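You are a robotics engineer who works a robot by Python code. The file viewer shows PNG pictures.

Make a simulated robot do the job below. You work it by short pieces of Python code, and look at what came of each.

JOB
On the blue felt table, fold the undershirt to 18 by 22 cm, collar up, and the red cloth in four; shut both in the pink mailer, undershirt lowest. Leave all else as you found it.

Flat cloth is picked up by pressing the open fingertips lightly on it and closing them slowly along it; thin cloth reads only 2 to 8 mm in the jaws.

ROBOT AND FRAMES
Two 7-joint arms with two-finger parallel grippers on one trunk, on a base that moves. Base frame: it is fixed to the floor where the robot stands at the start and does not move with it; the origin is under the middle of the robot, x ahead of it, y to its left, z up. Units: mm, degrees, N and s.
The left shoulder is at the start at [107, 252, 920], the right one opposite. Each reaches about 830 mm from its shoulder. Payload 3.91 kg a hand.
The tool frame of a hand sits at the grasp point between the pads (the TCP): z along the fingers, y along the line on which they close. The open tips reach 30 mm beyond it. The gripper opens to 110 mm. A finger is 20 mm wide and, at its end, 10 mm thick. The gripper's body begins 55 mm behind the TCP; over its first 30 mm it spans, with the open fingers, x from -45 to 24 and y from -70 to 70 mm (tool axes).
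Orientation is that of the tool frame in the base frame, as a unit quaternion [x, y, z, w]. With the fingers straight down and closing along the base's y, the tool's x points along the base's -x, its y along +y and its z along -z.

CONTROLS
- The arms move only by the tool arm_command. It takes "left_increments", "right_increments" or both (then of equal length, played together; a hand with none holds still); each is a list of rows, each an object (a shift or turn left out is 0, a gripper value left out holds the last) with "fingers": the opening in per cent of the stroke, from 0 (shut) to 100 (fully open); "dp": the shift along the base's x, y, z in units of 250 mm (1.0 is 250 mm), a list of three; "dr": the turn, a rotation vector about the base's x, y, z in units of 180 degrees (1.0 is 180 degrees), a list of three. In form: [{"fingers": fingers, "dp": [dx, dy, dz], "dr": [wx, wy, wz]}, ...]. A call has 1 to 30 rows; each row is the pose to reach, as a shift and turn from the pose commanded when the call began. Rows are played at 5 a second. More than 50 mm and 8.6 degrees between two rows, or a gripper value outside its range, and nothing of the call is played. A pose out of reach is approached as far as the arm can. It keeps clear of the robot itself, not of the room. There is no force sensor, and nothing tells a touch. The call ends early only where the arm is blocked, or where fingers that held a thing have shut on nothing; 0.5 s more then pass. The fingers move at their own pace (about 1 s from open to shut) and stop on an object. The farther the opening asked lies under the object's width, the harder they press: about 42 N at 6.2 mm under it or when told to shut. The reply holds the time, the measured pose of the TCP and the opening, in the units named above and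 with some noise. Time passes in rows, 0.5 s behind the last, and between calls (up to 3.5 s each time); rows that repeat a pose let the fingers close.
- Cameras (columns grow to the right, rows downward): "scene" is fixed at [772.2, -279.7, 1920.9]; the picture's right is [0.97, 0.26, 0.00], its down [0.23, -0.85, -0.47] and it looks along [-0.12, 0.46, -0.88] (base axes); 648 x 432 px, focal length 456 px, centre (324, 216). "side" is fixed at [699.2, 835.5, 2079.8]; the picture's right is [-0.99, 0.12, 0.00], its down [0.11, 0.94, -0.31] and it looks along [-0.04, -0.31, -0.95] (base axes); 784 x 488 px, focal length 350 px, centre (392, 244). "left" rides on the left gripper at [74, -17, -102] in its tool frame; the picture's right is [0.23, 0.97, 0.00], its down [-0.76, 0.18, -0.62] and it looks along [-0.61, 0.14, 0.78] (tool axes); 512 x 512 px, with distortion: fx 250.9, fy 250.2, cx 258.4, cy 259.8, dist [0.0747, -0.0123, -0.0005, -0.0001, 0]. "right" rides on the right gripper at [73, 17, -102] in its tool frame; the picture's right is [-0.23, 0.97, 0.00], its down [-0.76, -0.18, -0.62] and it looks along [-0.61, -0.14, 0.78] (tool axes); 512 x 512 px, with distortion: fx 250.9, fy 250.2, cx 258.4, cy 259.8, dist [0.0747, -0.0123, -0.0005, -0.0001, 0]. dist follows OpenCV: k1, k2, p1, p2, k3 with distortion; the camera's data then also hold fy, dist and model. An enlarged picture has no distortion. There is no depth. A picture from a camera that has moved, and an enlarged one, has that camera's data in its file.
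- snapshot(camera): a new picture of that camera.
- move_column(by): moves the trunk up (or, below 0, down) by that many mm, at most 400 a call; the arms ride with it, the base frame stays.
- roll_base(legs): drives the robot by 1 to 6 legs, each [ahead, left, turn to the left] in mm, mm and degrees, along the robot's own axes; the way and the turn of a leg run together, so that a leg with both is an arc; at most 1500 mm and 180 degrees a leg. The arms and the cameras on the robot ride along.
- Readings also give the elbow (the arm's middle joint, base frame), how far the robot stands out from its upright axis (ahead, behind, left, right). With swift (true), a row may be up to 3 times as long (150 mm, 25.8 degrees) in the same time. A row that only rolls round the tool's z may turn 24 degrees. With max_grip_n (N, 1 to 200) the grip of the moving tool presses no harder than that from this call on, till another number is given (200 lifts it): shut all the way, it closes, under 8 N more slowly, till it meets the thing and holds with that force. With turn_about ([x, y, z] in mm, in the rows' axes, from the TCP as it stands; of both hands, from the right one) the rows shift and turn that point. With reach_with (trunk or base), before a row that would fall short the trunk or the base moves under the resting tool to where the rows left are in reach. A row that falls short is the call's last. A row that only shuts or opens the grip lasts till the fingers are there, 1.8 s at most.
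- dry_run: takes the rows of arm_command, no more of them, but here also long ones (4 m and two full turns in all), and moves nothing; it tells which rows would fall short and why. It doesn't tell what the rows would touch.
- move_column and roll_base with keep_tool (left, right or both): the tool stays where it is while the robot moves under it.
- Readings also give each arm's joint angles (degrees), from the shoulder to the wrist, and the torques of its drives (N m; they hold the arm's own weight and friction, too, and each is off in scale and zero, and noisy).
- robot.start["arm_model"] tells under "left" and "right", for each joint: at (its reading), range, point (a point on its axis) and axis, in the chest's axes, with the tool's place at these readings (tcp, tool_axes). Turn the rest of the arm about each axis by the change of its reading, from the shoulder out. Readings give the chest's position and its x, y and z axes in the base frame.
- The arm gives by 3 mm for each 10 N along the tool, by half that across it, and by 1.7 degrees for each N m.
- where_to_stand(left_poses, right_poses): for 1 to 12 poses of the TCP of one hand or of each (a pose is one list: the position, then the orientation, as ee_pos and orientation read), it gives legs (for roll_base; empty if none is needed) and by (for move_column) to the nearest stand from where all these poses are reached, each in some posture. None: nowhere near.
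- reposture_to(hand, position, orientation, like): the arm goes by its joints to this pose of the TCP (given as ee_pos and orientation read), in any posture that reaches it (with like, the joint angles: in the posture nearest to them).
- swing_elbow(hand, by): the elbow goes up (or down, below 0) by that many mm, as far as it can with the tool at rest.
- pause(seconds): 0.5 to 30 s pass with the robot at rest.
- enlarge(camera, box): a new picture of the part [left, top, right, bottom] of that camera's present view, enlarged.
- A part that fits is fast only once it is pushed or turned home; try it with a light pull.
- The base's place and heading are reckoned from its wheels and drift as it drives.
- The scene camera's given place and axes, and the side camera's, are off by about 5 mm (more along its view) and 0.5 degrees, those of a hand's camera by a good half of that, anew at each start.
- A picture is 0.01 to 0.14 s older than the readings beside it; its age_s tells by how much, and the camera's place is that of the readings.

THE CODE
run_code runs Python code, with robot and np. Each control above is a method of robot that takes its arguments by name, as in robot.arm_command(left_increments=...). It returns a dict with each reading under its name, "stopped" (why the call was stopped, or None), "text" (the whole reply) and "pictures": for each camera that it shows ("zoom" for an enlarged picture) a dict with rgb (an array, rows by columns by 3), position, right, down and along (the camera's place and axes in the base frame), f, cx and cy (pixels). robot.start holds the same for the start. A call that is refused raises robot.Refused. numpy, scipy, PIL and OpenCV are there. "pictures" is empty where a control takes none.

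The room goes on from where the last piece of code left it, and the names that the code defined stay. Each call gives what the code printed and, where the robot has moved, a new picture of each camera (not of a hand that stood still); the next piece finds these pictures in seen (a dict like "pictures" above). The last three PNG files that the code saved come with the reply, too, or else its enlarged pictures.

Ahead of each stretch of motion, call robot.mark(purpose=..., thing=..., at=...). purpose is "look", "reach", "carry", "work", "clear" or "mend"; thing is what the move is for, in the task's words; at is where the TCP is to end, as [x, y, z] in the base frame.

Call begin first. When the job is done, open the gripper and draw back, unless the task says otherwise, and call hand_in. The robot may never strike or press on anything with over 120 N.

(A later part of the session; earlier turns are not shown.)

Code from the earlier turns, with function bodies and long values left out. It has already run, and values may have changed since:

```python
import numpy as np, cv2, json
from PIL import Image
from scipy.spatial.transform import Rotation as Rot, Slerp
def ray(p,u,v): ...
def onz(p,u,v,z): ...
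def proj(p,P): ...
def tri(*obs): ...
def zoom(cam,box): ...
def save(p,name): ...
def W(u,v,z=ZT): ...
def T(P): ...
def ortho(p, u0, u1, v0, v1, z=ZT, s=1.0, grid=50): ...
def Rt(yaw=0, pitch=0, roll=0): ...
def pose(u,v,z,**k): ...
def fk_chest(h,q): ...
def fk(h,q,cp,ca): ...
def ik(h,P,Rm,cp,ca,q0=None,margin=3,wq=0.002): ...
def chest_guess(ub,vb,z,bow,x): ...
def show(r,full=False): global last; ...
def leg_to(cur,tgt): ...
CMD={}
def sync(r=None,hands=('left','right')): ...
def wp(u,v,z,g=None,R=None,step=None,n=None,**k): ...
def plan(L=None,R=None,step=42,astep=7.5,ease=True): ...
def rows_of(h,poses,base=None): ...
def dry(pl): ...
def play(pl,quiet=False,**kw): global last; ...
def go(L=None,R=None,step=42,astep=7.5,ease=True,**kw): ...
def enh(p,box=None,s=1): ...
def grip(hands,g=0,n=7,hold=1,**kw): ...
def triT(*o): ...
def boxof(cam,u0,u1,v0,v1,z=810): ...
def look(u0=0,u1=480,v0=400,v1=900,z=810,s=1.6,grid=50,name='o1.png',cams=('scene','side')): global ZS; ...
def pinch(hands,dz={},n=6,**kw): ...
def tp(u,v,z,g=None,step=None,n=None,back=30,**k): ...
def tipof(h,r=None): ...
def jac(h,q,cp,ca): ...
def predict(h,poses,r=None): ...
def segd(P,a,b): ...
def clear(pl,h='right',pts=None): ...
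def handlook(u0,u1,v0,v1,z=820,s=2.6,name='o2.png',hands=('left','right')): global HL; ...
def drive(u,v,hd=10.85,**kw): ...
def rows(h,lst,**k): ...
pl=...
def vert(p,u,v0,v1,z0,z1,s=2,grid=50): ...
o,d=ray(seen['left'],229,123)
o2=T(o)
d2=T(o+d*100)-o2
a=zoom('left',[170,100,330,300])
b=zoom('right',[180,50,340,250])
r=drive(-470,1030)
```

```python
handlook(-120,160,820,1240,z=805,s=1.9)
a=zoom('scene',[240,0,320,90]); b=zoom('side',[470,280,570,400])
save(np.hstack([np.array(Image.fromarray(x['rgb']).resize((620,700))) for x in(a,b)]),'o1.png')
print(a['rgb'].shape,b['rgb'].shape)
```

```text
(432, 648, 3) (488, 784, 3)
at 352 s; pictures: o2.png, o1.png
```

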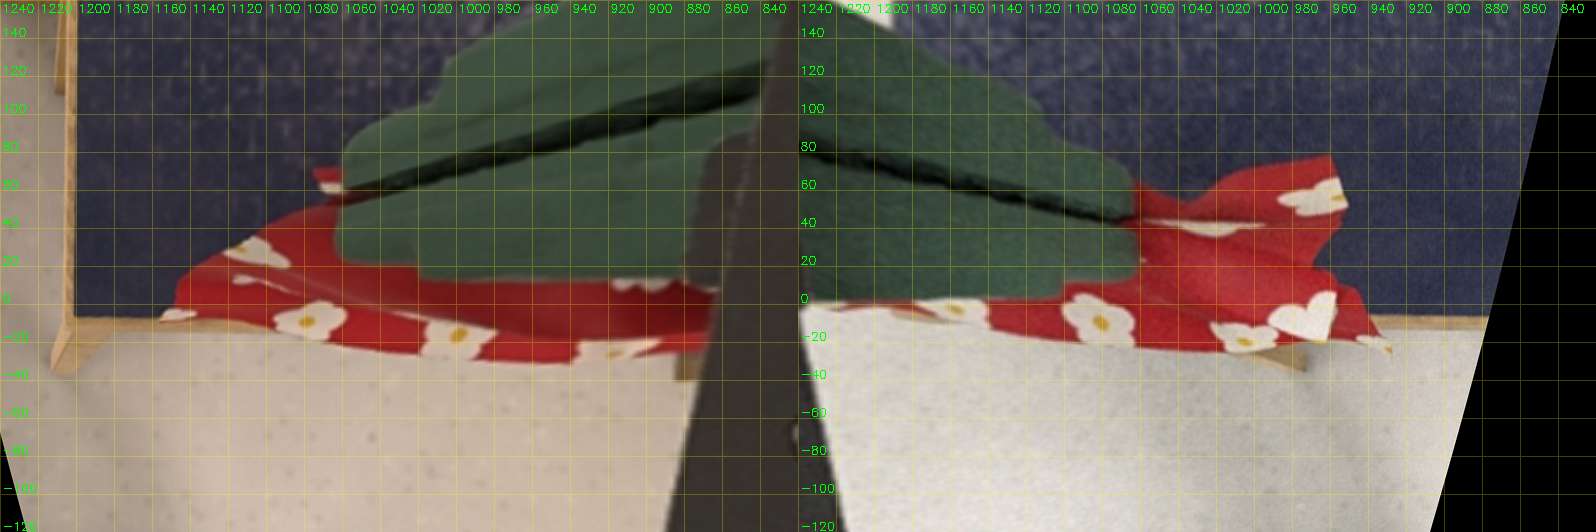

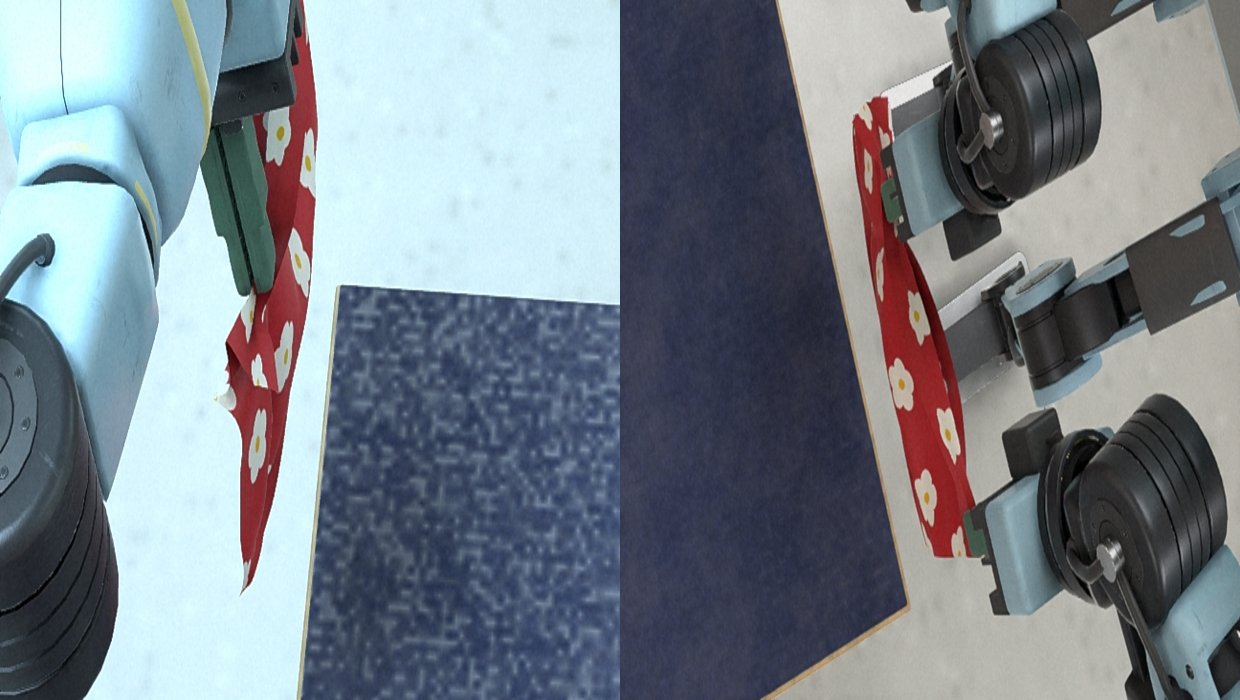

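```python
L=[tp(-30,1146,960,yaw=-90,pitch=10),tp(-28,1144,892,yaw=-90,pitch=5),tp(20,1144,888,yaw=-90,pitch=0),tp(65,1144,852,yaw=-90,pitch=0),tp(90,1144,815,yaw=-90,pitch=0,step=20)]
Rr=[tp(-31,975,930,yaw=90,pitch=10),tp(-30,973,858,yaw=90,pitch=5),tp(5,973,858,yaw=90,pitch=0),tp(40,973,838,yaw=90,pitch=0),tp(60,973,814,yaw=90,pitch=0,step=20)]
pl=plan(L=L,R=Rr,step=28); d=dry(pl)
if 'every row' in d['text']:
    r=play(pl)
    handlook(-120,200,840,1240,z=805,s=2)
    look(-120,200,840,1240,z=805,s=2)
```

```text
dry 12 rows: every row is in reach
left at [  88.6 1143.9  845.4] err [-1.4 -0.1  0.4] 0.3 gap 1.7 q [113, 24, -106, 82, 90, -73, -30] tq [21.42, 2.07, 4.92, -0.07]
right at [ 59.  973.3 843.9] err [-1.   0.3 -0.1] 0.2 gap 1.7 q [100, 16, -88, 82, 76, -85, -24] tq [19.16, -0.85, 7.83, 1.02]
  t 354.9 chest [-424.9 1027.  1158.2]
at 355 s; pictures: scene, right, left, side, o2.png, o1.png
```

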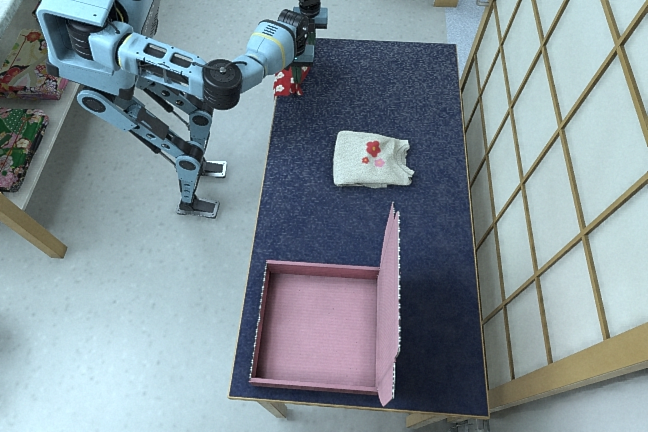

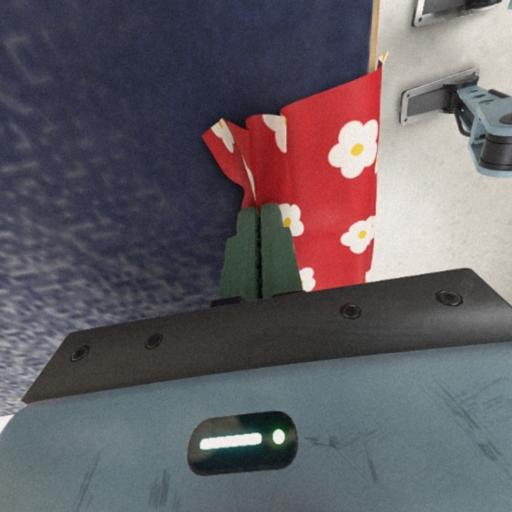

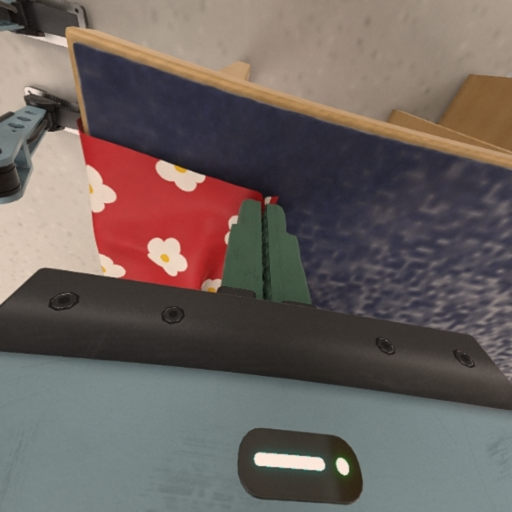

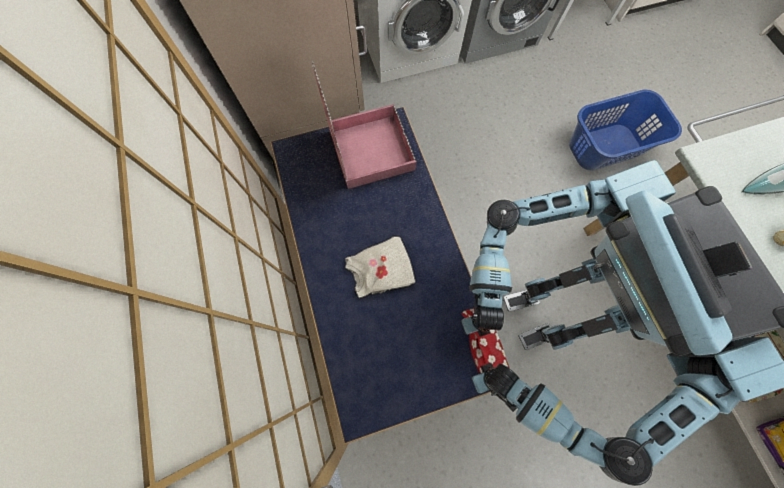

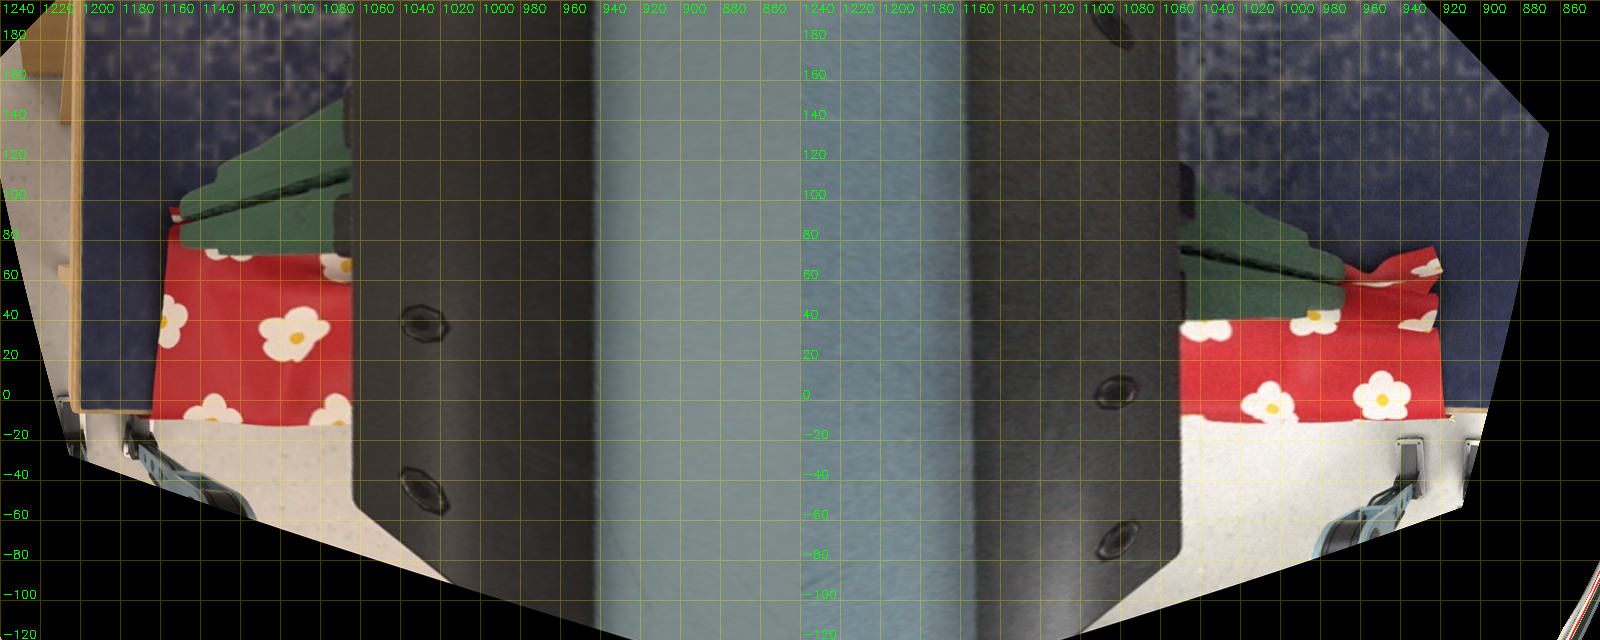

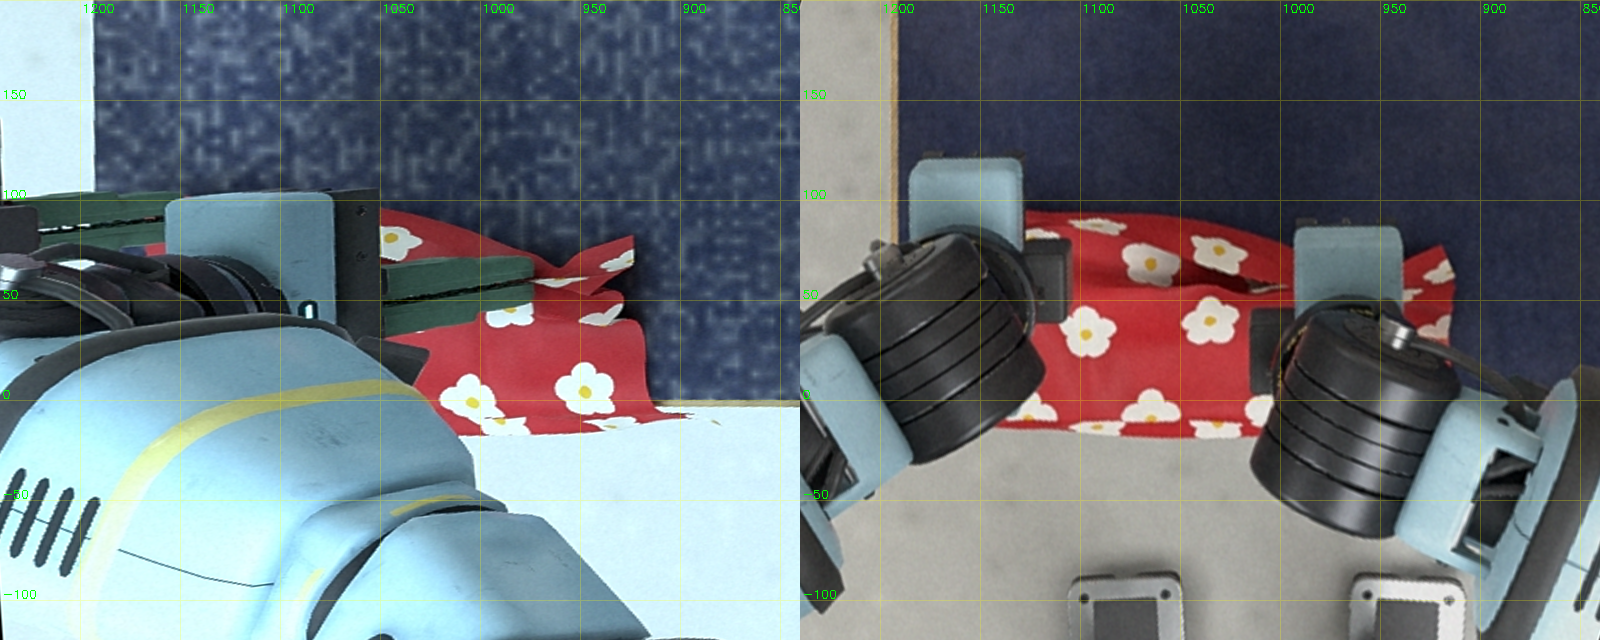

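```python
L=[tp(122,1144,815,yaw=-90,step=15),tp(122,1144,801,yaw=-90,step=7)]
Rr=[tp(82,973,814,yaw=90,step=15),tp(82,973,799.5,yaw=90,step=7)]
r=go(L,Rr)
handlook(-80,200,840,1240,z=805,s=2)
look(-80,200,840,1240,z=805,s=2)
```

```text
left at [ 121.3 1143.5  832.9] err [-0.7 -0.5  1.9] 0.3 gap 1.7 q [110, 20, -104, 71, 90, -73, -37] tq [20.23, 0.63, 3.64, -0.77]
right at [ 81.9 973.5 831.9] err [-0.1  0.5  2.4] 0.4 gap 1.7 q [100, 14, -88, 75, 75, -84, -29] tq [16.81, -2.11, 6.64, 0.35]
  t 356.8 chest [-425.2 1026.9 1158.3]
at 357 s; pictures: scene, right, left, side, o2.png, o1.png
```

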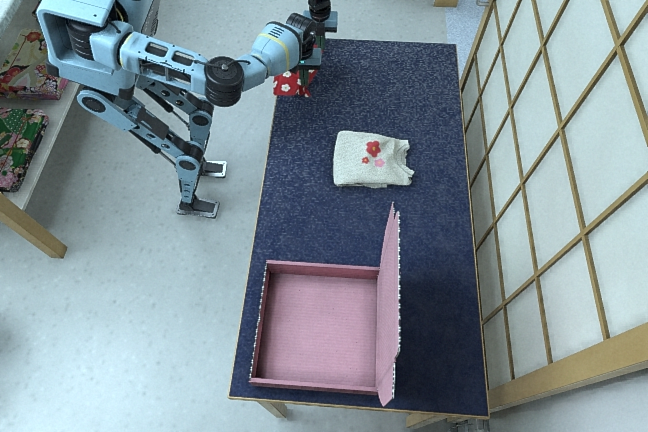

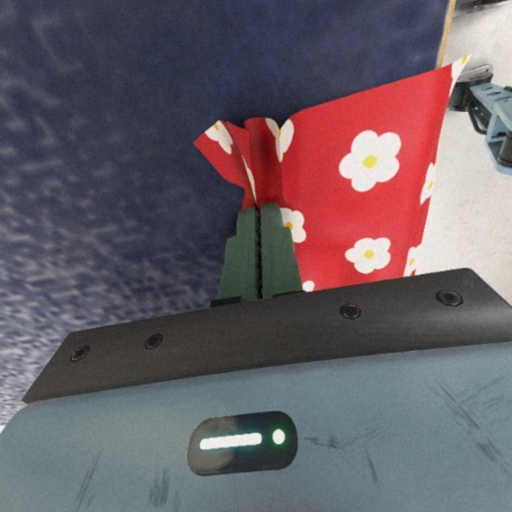

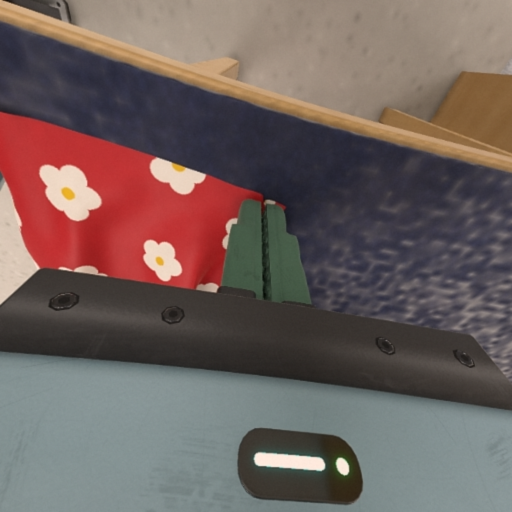

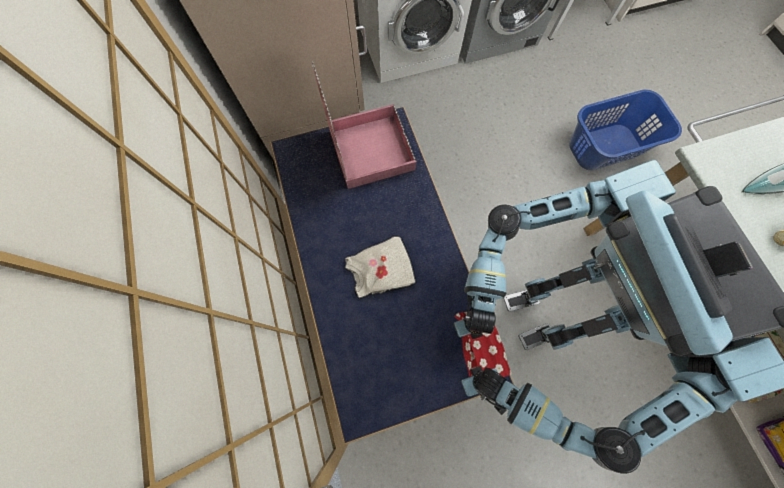

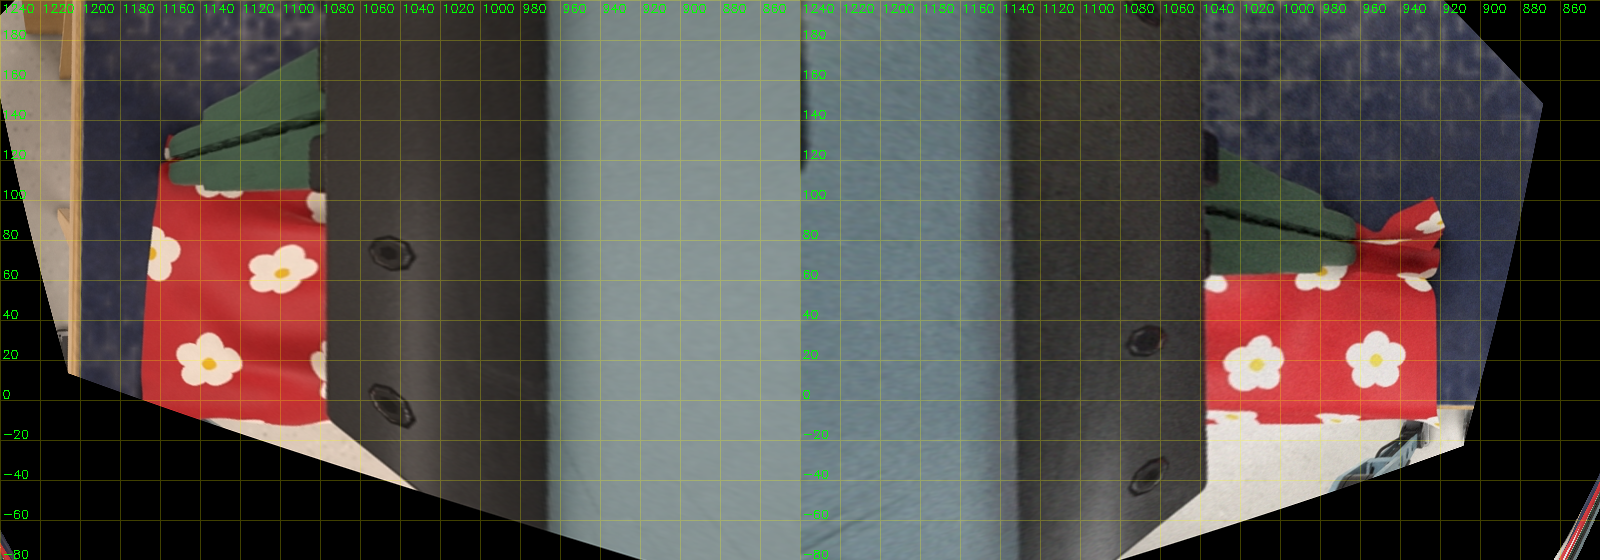

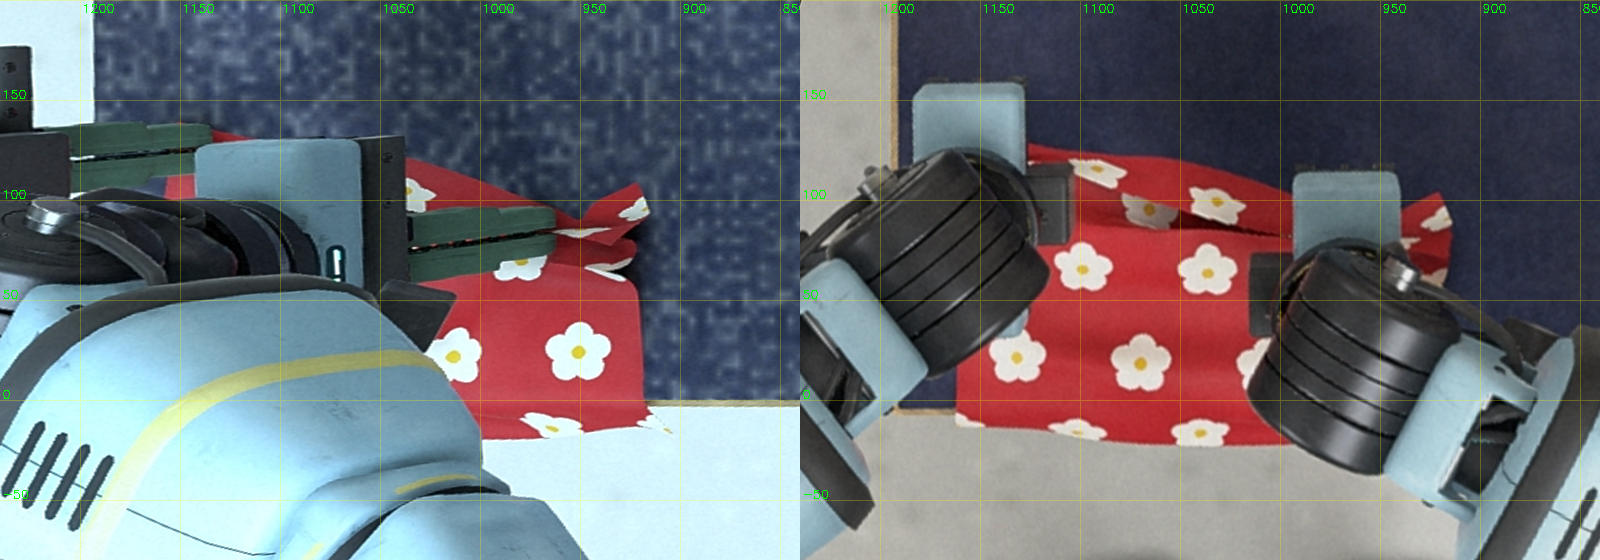

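```python
gl=[13,24,36,48,60,70,72,72,72]; gr=[13,26,40,54,68,82,94,100,100]
L=[(122+(g-1.7)/2,1144,801,g) for g in gl]; Rr=[(82+(g-1.7)/2,973,799.5,g) for g in gr]
r=play({'left':rows('left',L,yaw=-90),'right':rows('right',Rr,yaw=90)})
handlook(-60,260,840,1240,z=805,s=2)
look(-60,260,840,1240,z=805,s=2)
```

```text
left at [ 155.6 1144.4  832.7] err [-1.5  0.4  1.7] 0.3 gap 73.1 q [109, 14, -104, 58, 94, -74, -46] tq [21.77, 1.75, 2.15, -0.78]
right at [129.2 972.9 831.4] err [-1.9 -0.1  1.9] 0.4 gap 100.6 q [100, 7, -86, 58, 77, -84, -40] tq [19.11, -1.48, 5.9, -0.34]
  t 358.9 chest [-425.4 1027.1 1158.2]
at 359 s; pictures: scene, right, left, side, o2.png, o1.png
```

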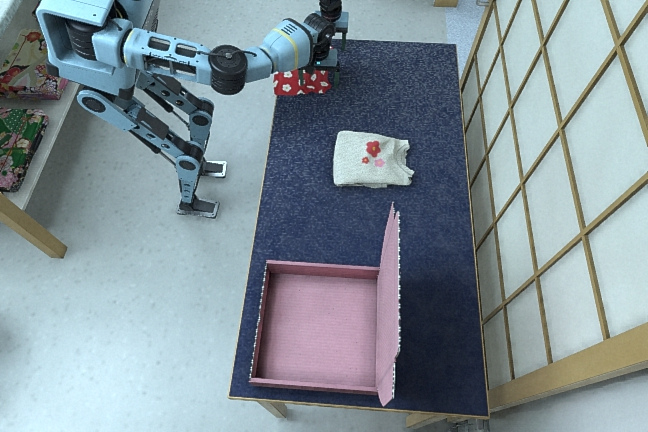

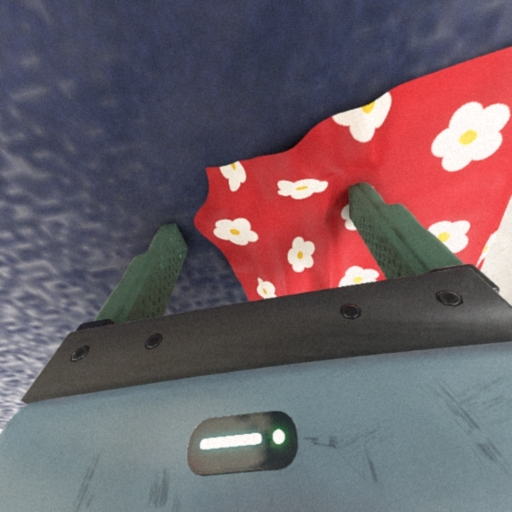

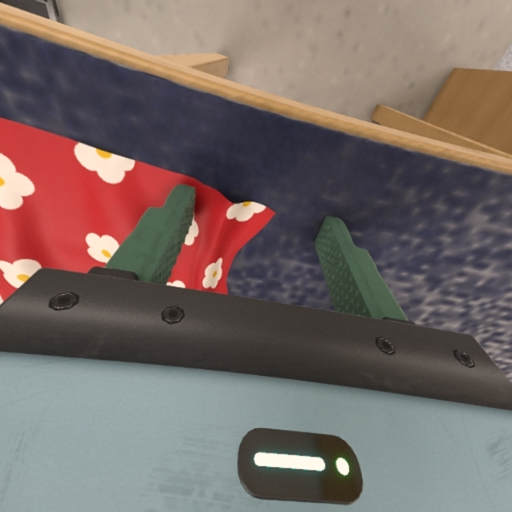

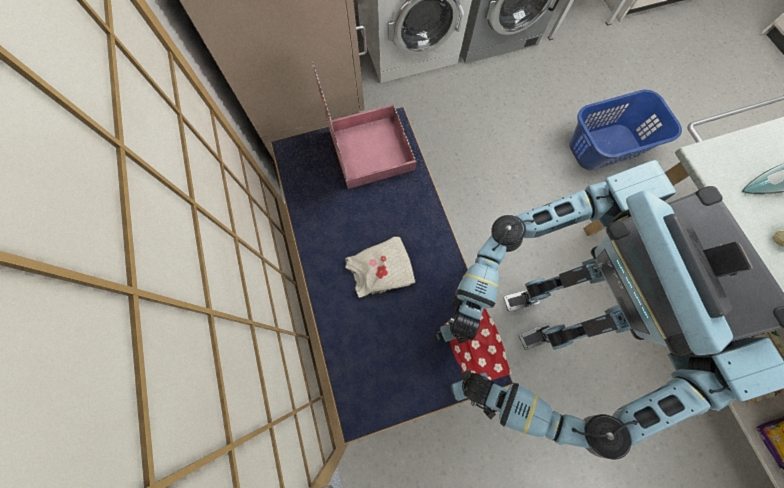

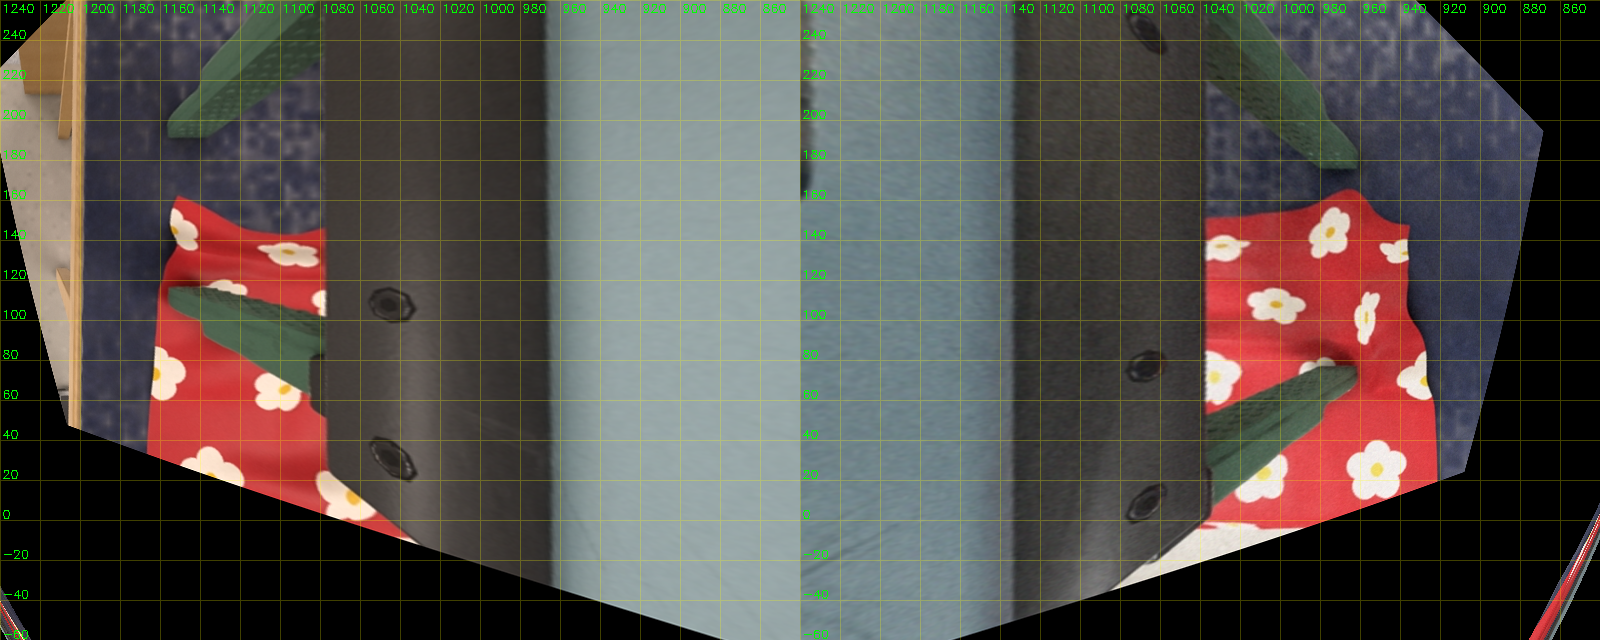

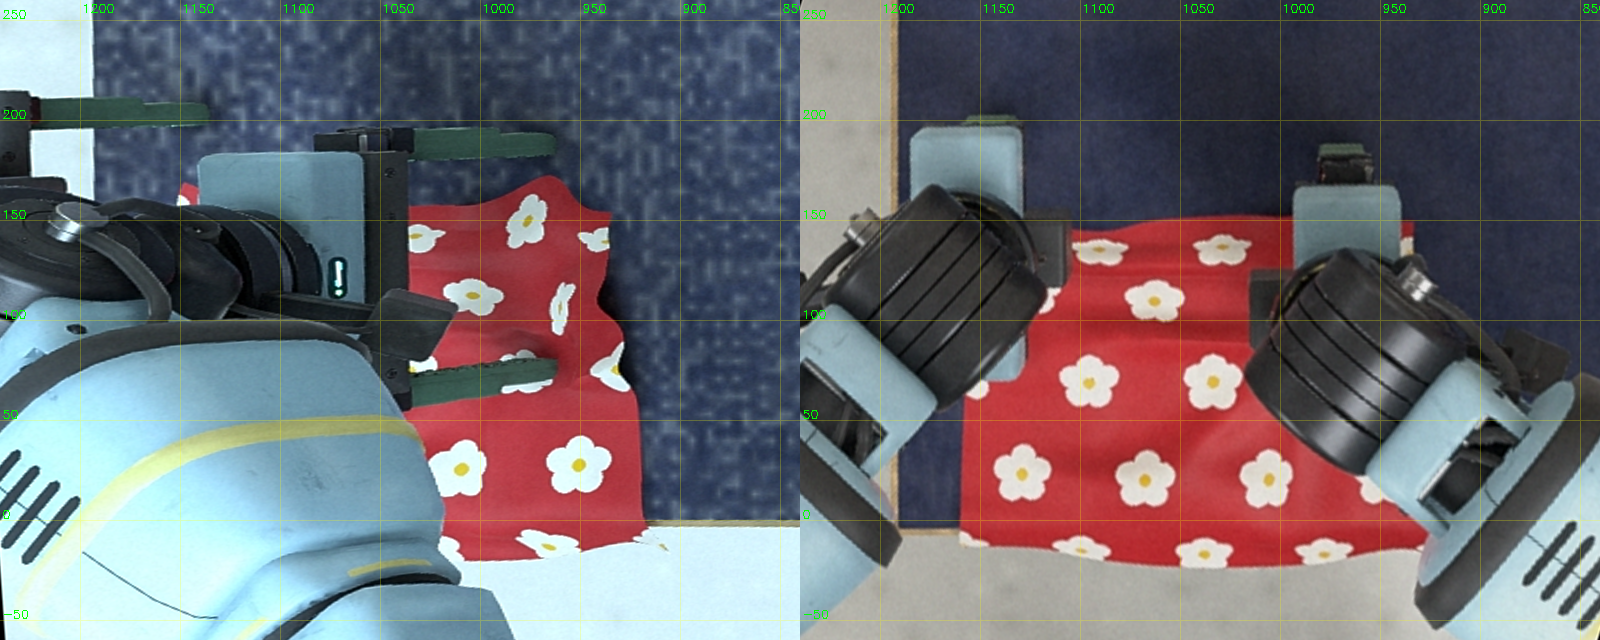

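```python
robot.mark(purpose='reach',thing='red cloth, near corners at the rim',at=W(-80,1150,800).tolist())
L=[tp(155,1144,822,yaw=-90,g=73,step=15),tp(60,1148,850,yaw=-90,pitch=35,g=76),tp(-45,1150,830,yaw=-90,pitch=70,g=80),tp(-55,1150,795,yaw=-90,pitch=90,g=84)]
Rr=[tp(129,973,821,yaw=90,g=100,step=15),tp(45,955,852,yaw=90,pitch=35,g=90),tp(-45,940,830,yaw=90,pitch=70,g=84),tp(-55,940,795,yaw=90,pitch=90,g=84)]
pl=plan(L=L,R=Rr); d=dry(pl)
for h in pl:
    o=predict(h,pl[h])
    for x in o[::3]+[o[-1]]: print(h,x[0].round().astype(int).tolist(),x[1],x[2])
```

```text
dry 15 rows: every row is in reach
left [110, 14, -104, 58, 94, -74, -46] [ -76.4 1329.6 1110.4] [ 156.4 1144.1 1028.6]
left [117, 26, -110, 91, 76, -65, -20] [ -91.2 1395.5 1146.2] [  59.3 1145.7 1045.2]
left [119, 32, -117, 119, 41, -71, 14] [-105.2 1427.8 1153. ] [ -74.3 1148.1 1026.2]
left [109, 27, -128, 132, 5, -96, 34] [-100.7 1407.1 1094.6] [-194.3 1149.3  952.8]
left [95, 18, -140, 125, -23, -115, 40] [-109.1 1360.2 1015.8] [-266.1 1150.   853.2]
left [85, 20, -137, 114, -40, -115, 34] [-139.7 1367.9  966.1] [-276.1 1150.1  795. ]
right [101, 7, -86, 58, 77, -84, -40] [ -87.   757.5 1067. ] [ 130.4  973.1 1027.4]
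right [102, 19, -90, 89, 64, -80, -19] [ -95.8  689.  1076.4] [  37.9  965.5 1045.5]
right [102, 26, -98, 117, 36, -85, 5] [-110.1  649.8 1073.1] [ -88.8  954.5 1028.2]
right [95, 25, -113, 128, 2, -100, 20] [-121.6  656.5 1030.2] [-199.5  945.2  953.5]
right [87, 18, -129, 121, -28, -115, 28] [-134.9  690.9  980.1] [-265.7  940.   853. ]
right [81, 16, -131, 111, -41, -115, 29] [-154.2  700.9  948.2] [-275.2  940.   795. ]
at 359 s; pictures: scene, side
```

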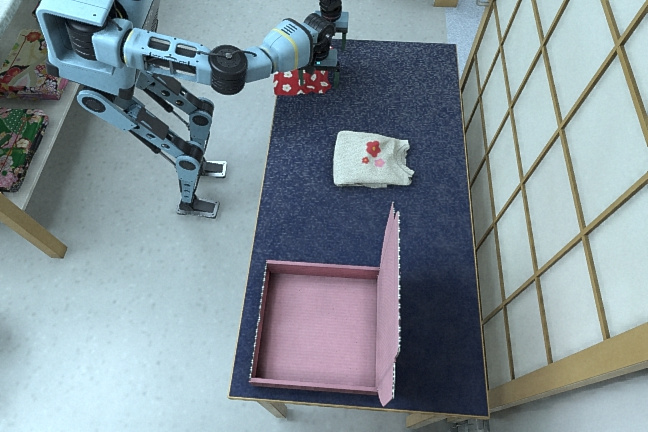

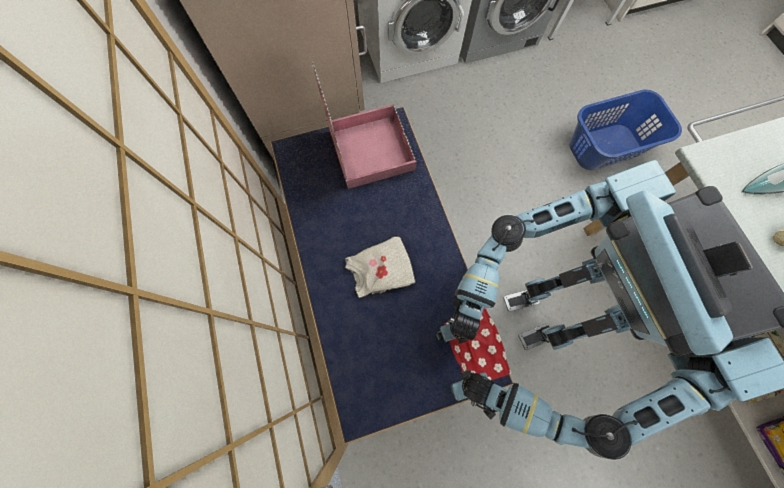

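```python
def Rh(h,pitch,inw=0):
    s=-1 if h=='left' else 1
    return Rot.from_euler('z',s*inw,degrees=True)*Rt(yaw=s*90,pitch=pitch)
L=[tp(155,1144,822,yaw=-90,g=73,step=15),tp(60,1150,850,R=Rh('left',35,4),g=76),tp(-40,1156,832,R=Rh('left',68,8),g=80),tp(-48,1157,795,R=Rh('left',86,10),g=84)]
Rr=[tp(129,973,821,yaw=90,g=100,step=15),tp(45,952,852,R=Rh('right',35,4),g=90),tp(-40,935,832,R=Rh('right',68,8),g=84),tp(-48,933,795,R=Rh('right',86,10),g=84)]
pl=plan(L=L,R=Rr); d=dry(pl)
if 'every row' in d['text']:
    r=play(pl)
    print(tipof('left'),tipof('right'))
    a=zoom('left',[120,60,400,340]); b=zoom('right',[110,60,390,340])
    save(np.hstack([np.array(Image.fromarray(x['rgb']).resize((760,760))) for x in(a,b)]),'o2.png')
    look(-100,220,840,1240,z=805,s=2)
```

```text
dry 14 rows: every row is in reach
left at [ -78.  1162.3  797.3] err [-0.5  0.1  0.2] 0.2 gap 83.2 q [78, 36, -126, 119, -54, -97, 26] tq [11.42, 2.63, 0.89, 4.54]
right at [-78.1 928.1 796.8] err [-0.6  0.3 -0.3] 0.5 gap 84.2 q [75, 30, -122, 116, -53, -97, 22] tq [9.66, -0.52, 4.41, 4.07]
  t 362.2 chest [-424.8 1027.1 1157.9]
[ -48.5 1157.1  795.3] [-48.6 933.2 794.9]
at 362 s; pictures: scene, right, left, side, o2.png, o1.png
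```

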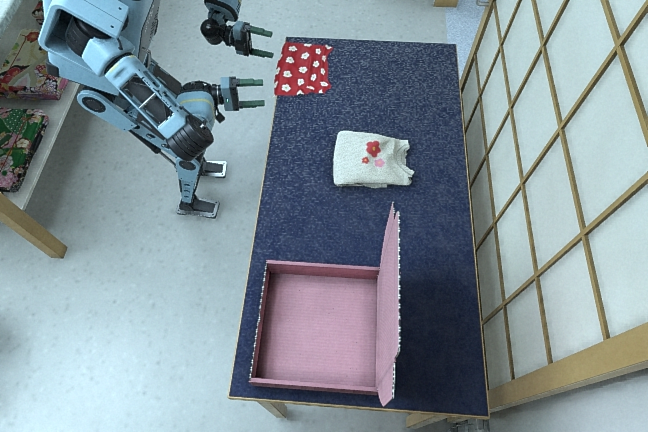

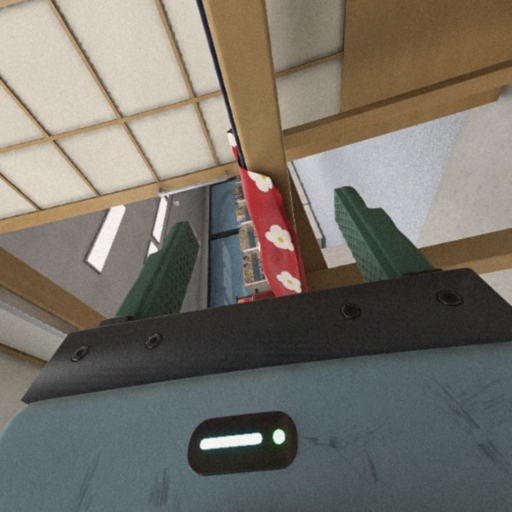

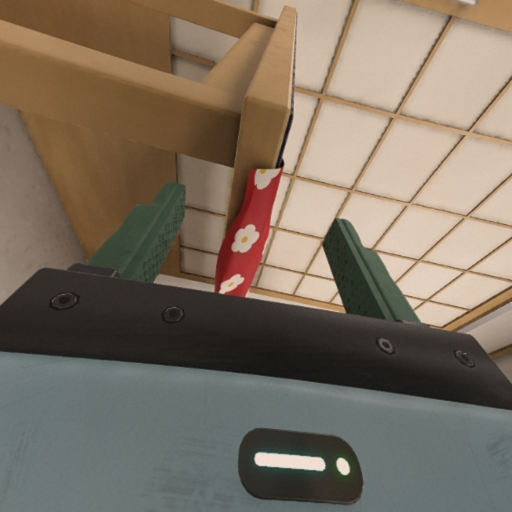

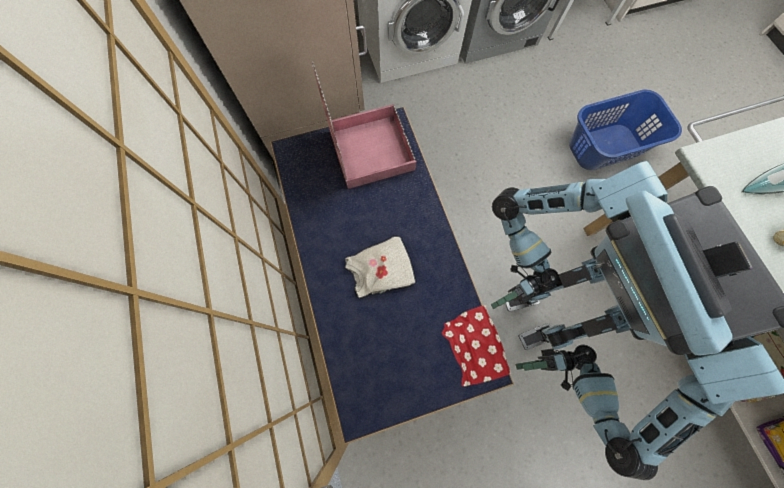

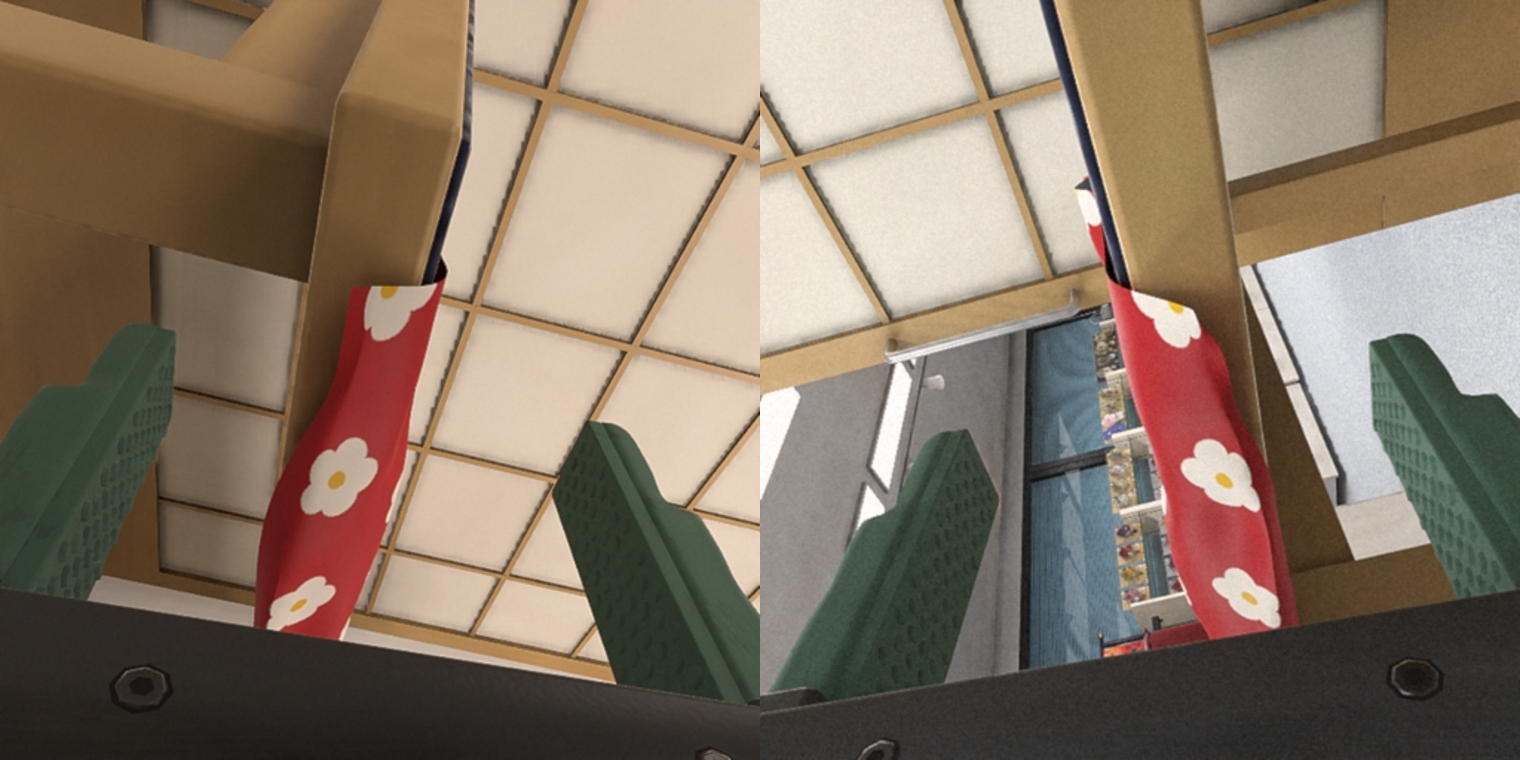

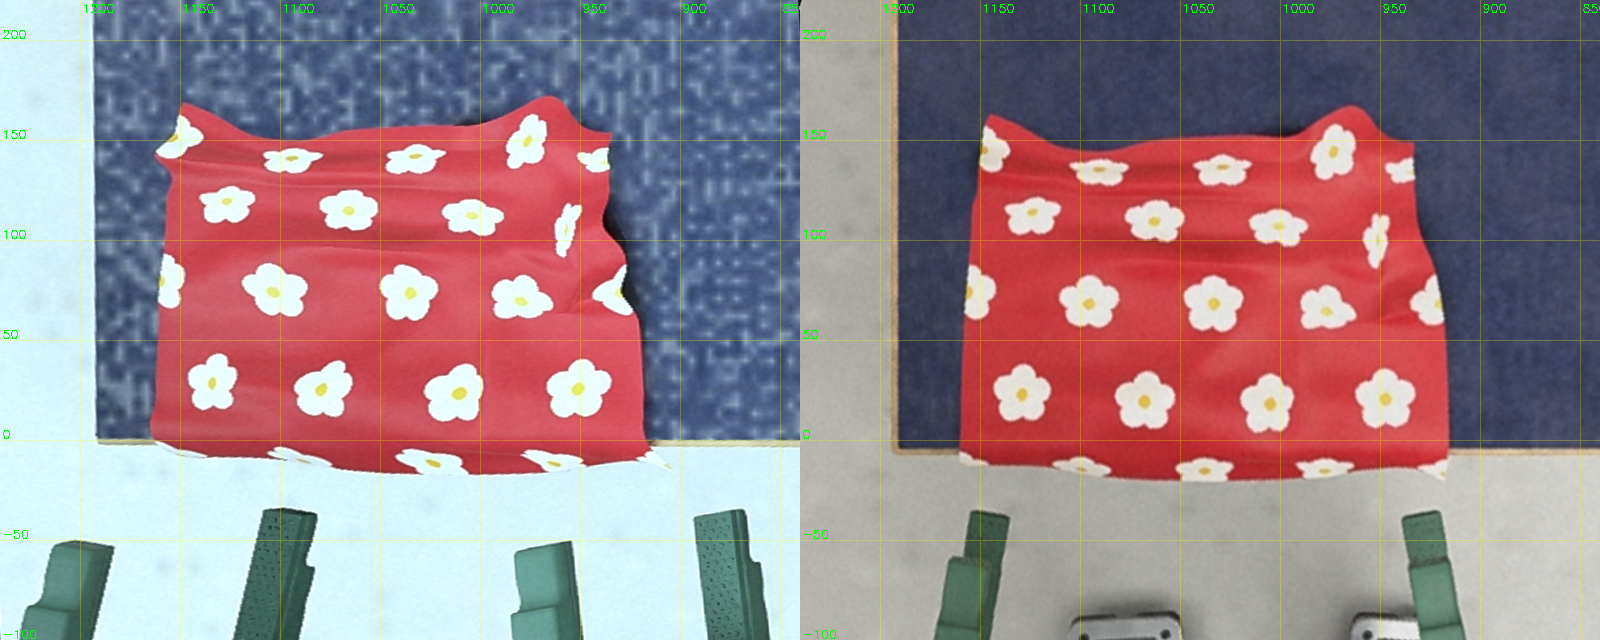

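```python
A0={'left':zoom('left',[215,85,325,215]),'right':zoom('right',[205,110,315,240])}
r=go(L=[tp(-24,1150,812,R=Rh('left',88,10),g=84)],R=[tp(-24,940,812,R=Rh('right',88,10),g=84)],step=20)
print(tipof('left'),tipof('right'))
def px(p,P):
    return np.round(proj(p,P),1)
A1={'left':zoom('left',[190,75,320,215]),'right':zoom('right',[205,100,335,240])}
save(np.hstack([A0['left']['rgb'],A1['left']['rgb']]),'o1.png'); save(np.hstack([A0['right']['rgb'],A1['right']['rgb']]),'o2.png')
print(A0['left']['rgb'].shape)
```

```text
left at [ -53.6 1154.8  813.1] err [-0.1 -0.4  0.1] 0.2 gap 83.2 q [78, 37, -120, 119, -54, -93, 23] tq [11.69, 2.97, 1.64, 4.28]
right at [-54.5 934.7 812.8] err [-1.  -0.1 -0.2] 0.5 gap 84.2 q [75, 31, -116, 116, -53, -93, 19] tq [10.62, 0.34, 4.82, 4.42]
  t 363.0 chest [-424.7 1027.  1157.4]
[ -24.  1149.7  812. ] [-25.  939.7 811.9]
(512, 512, 3)
at 363 s; pictures: scene, right, left, side, o1.png, o2.png
```

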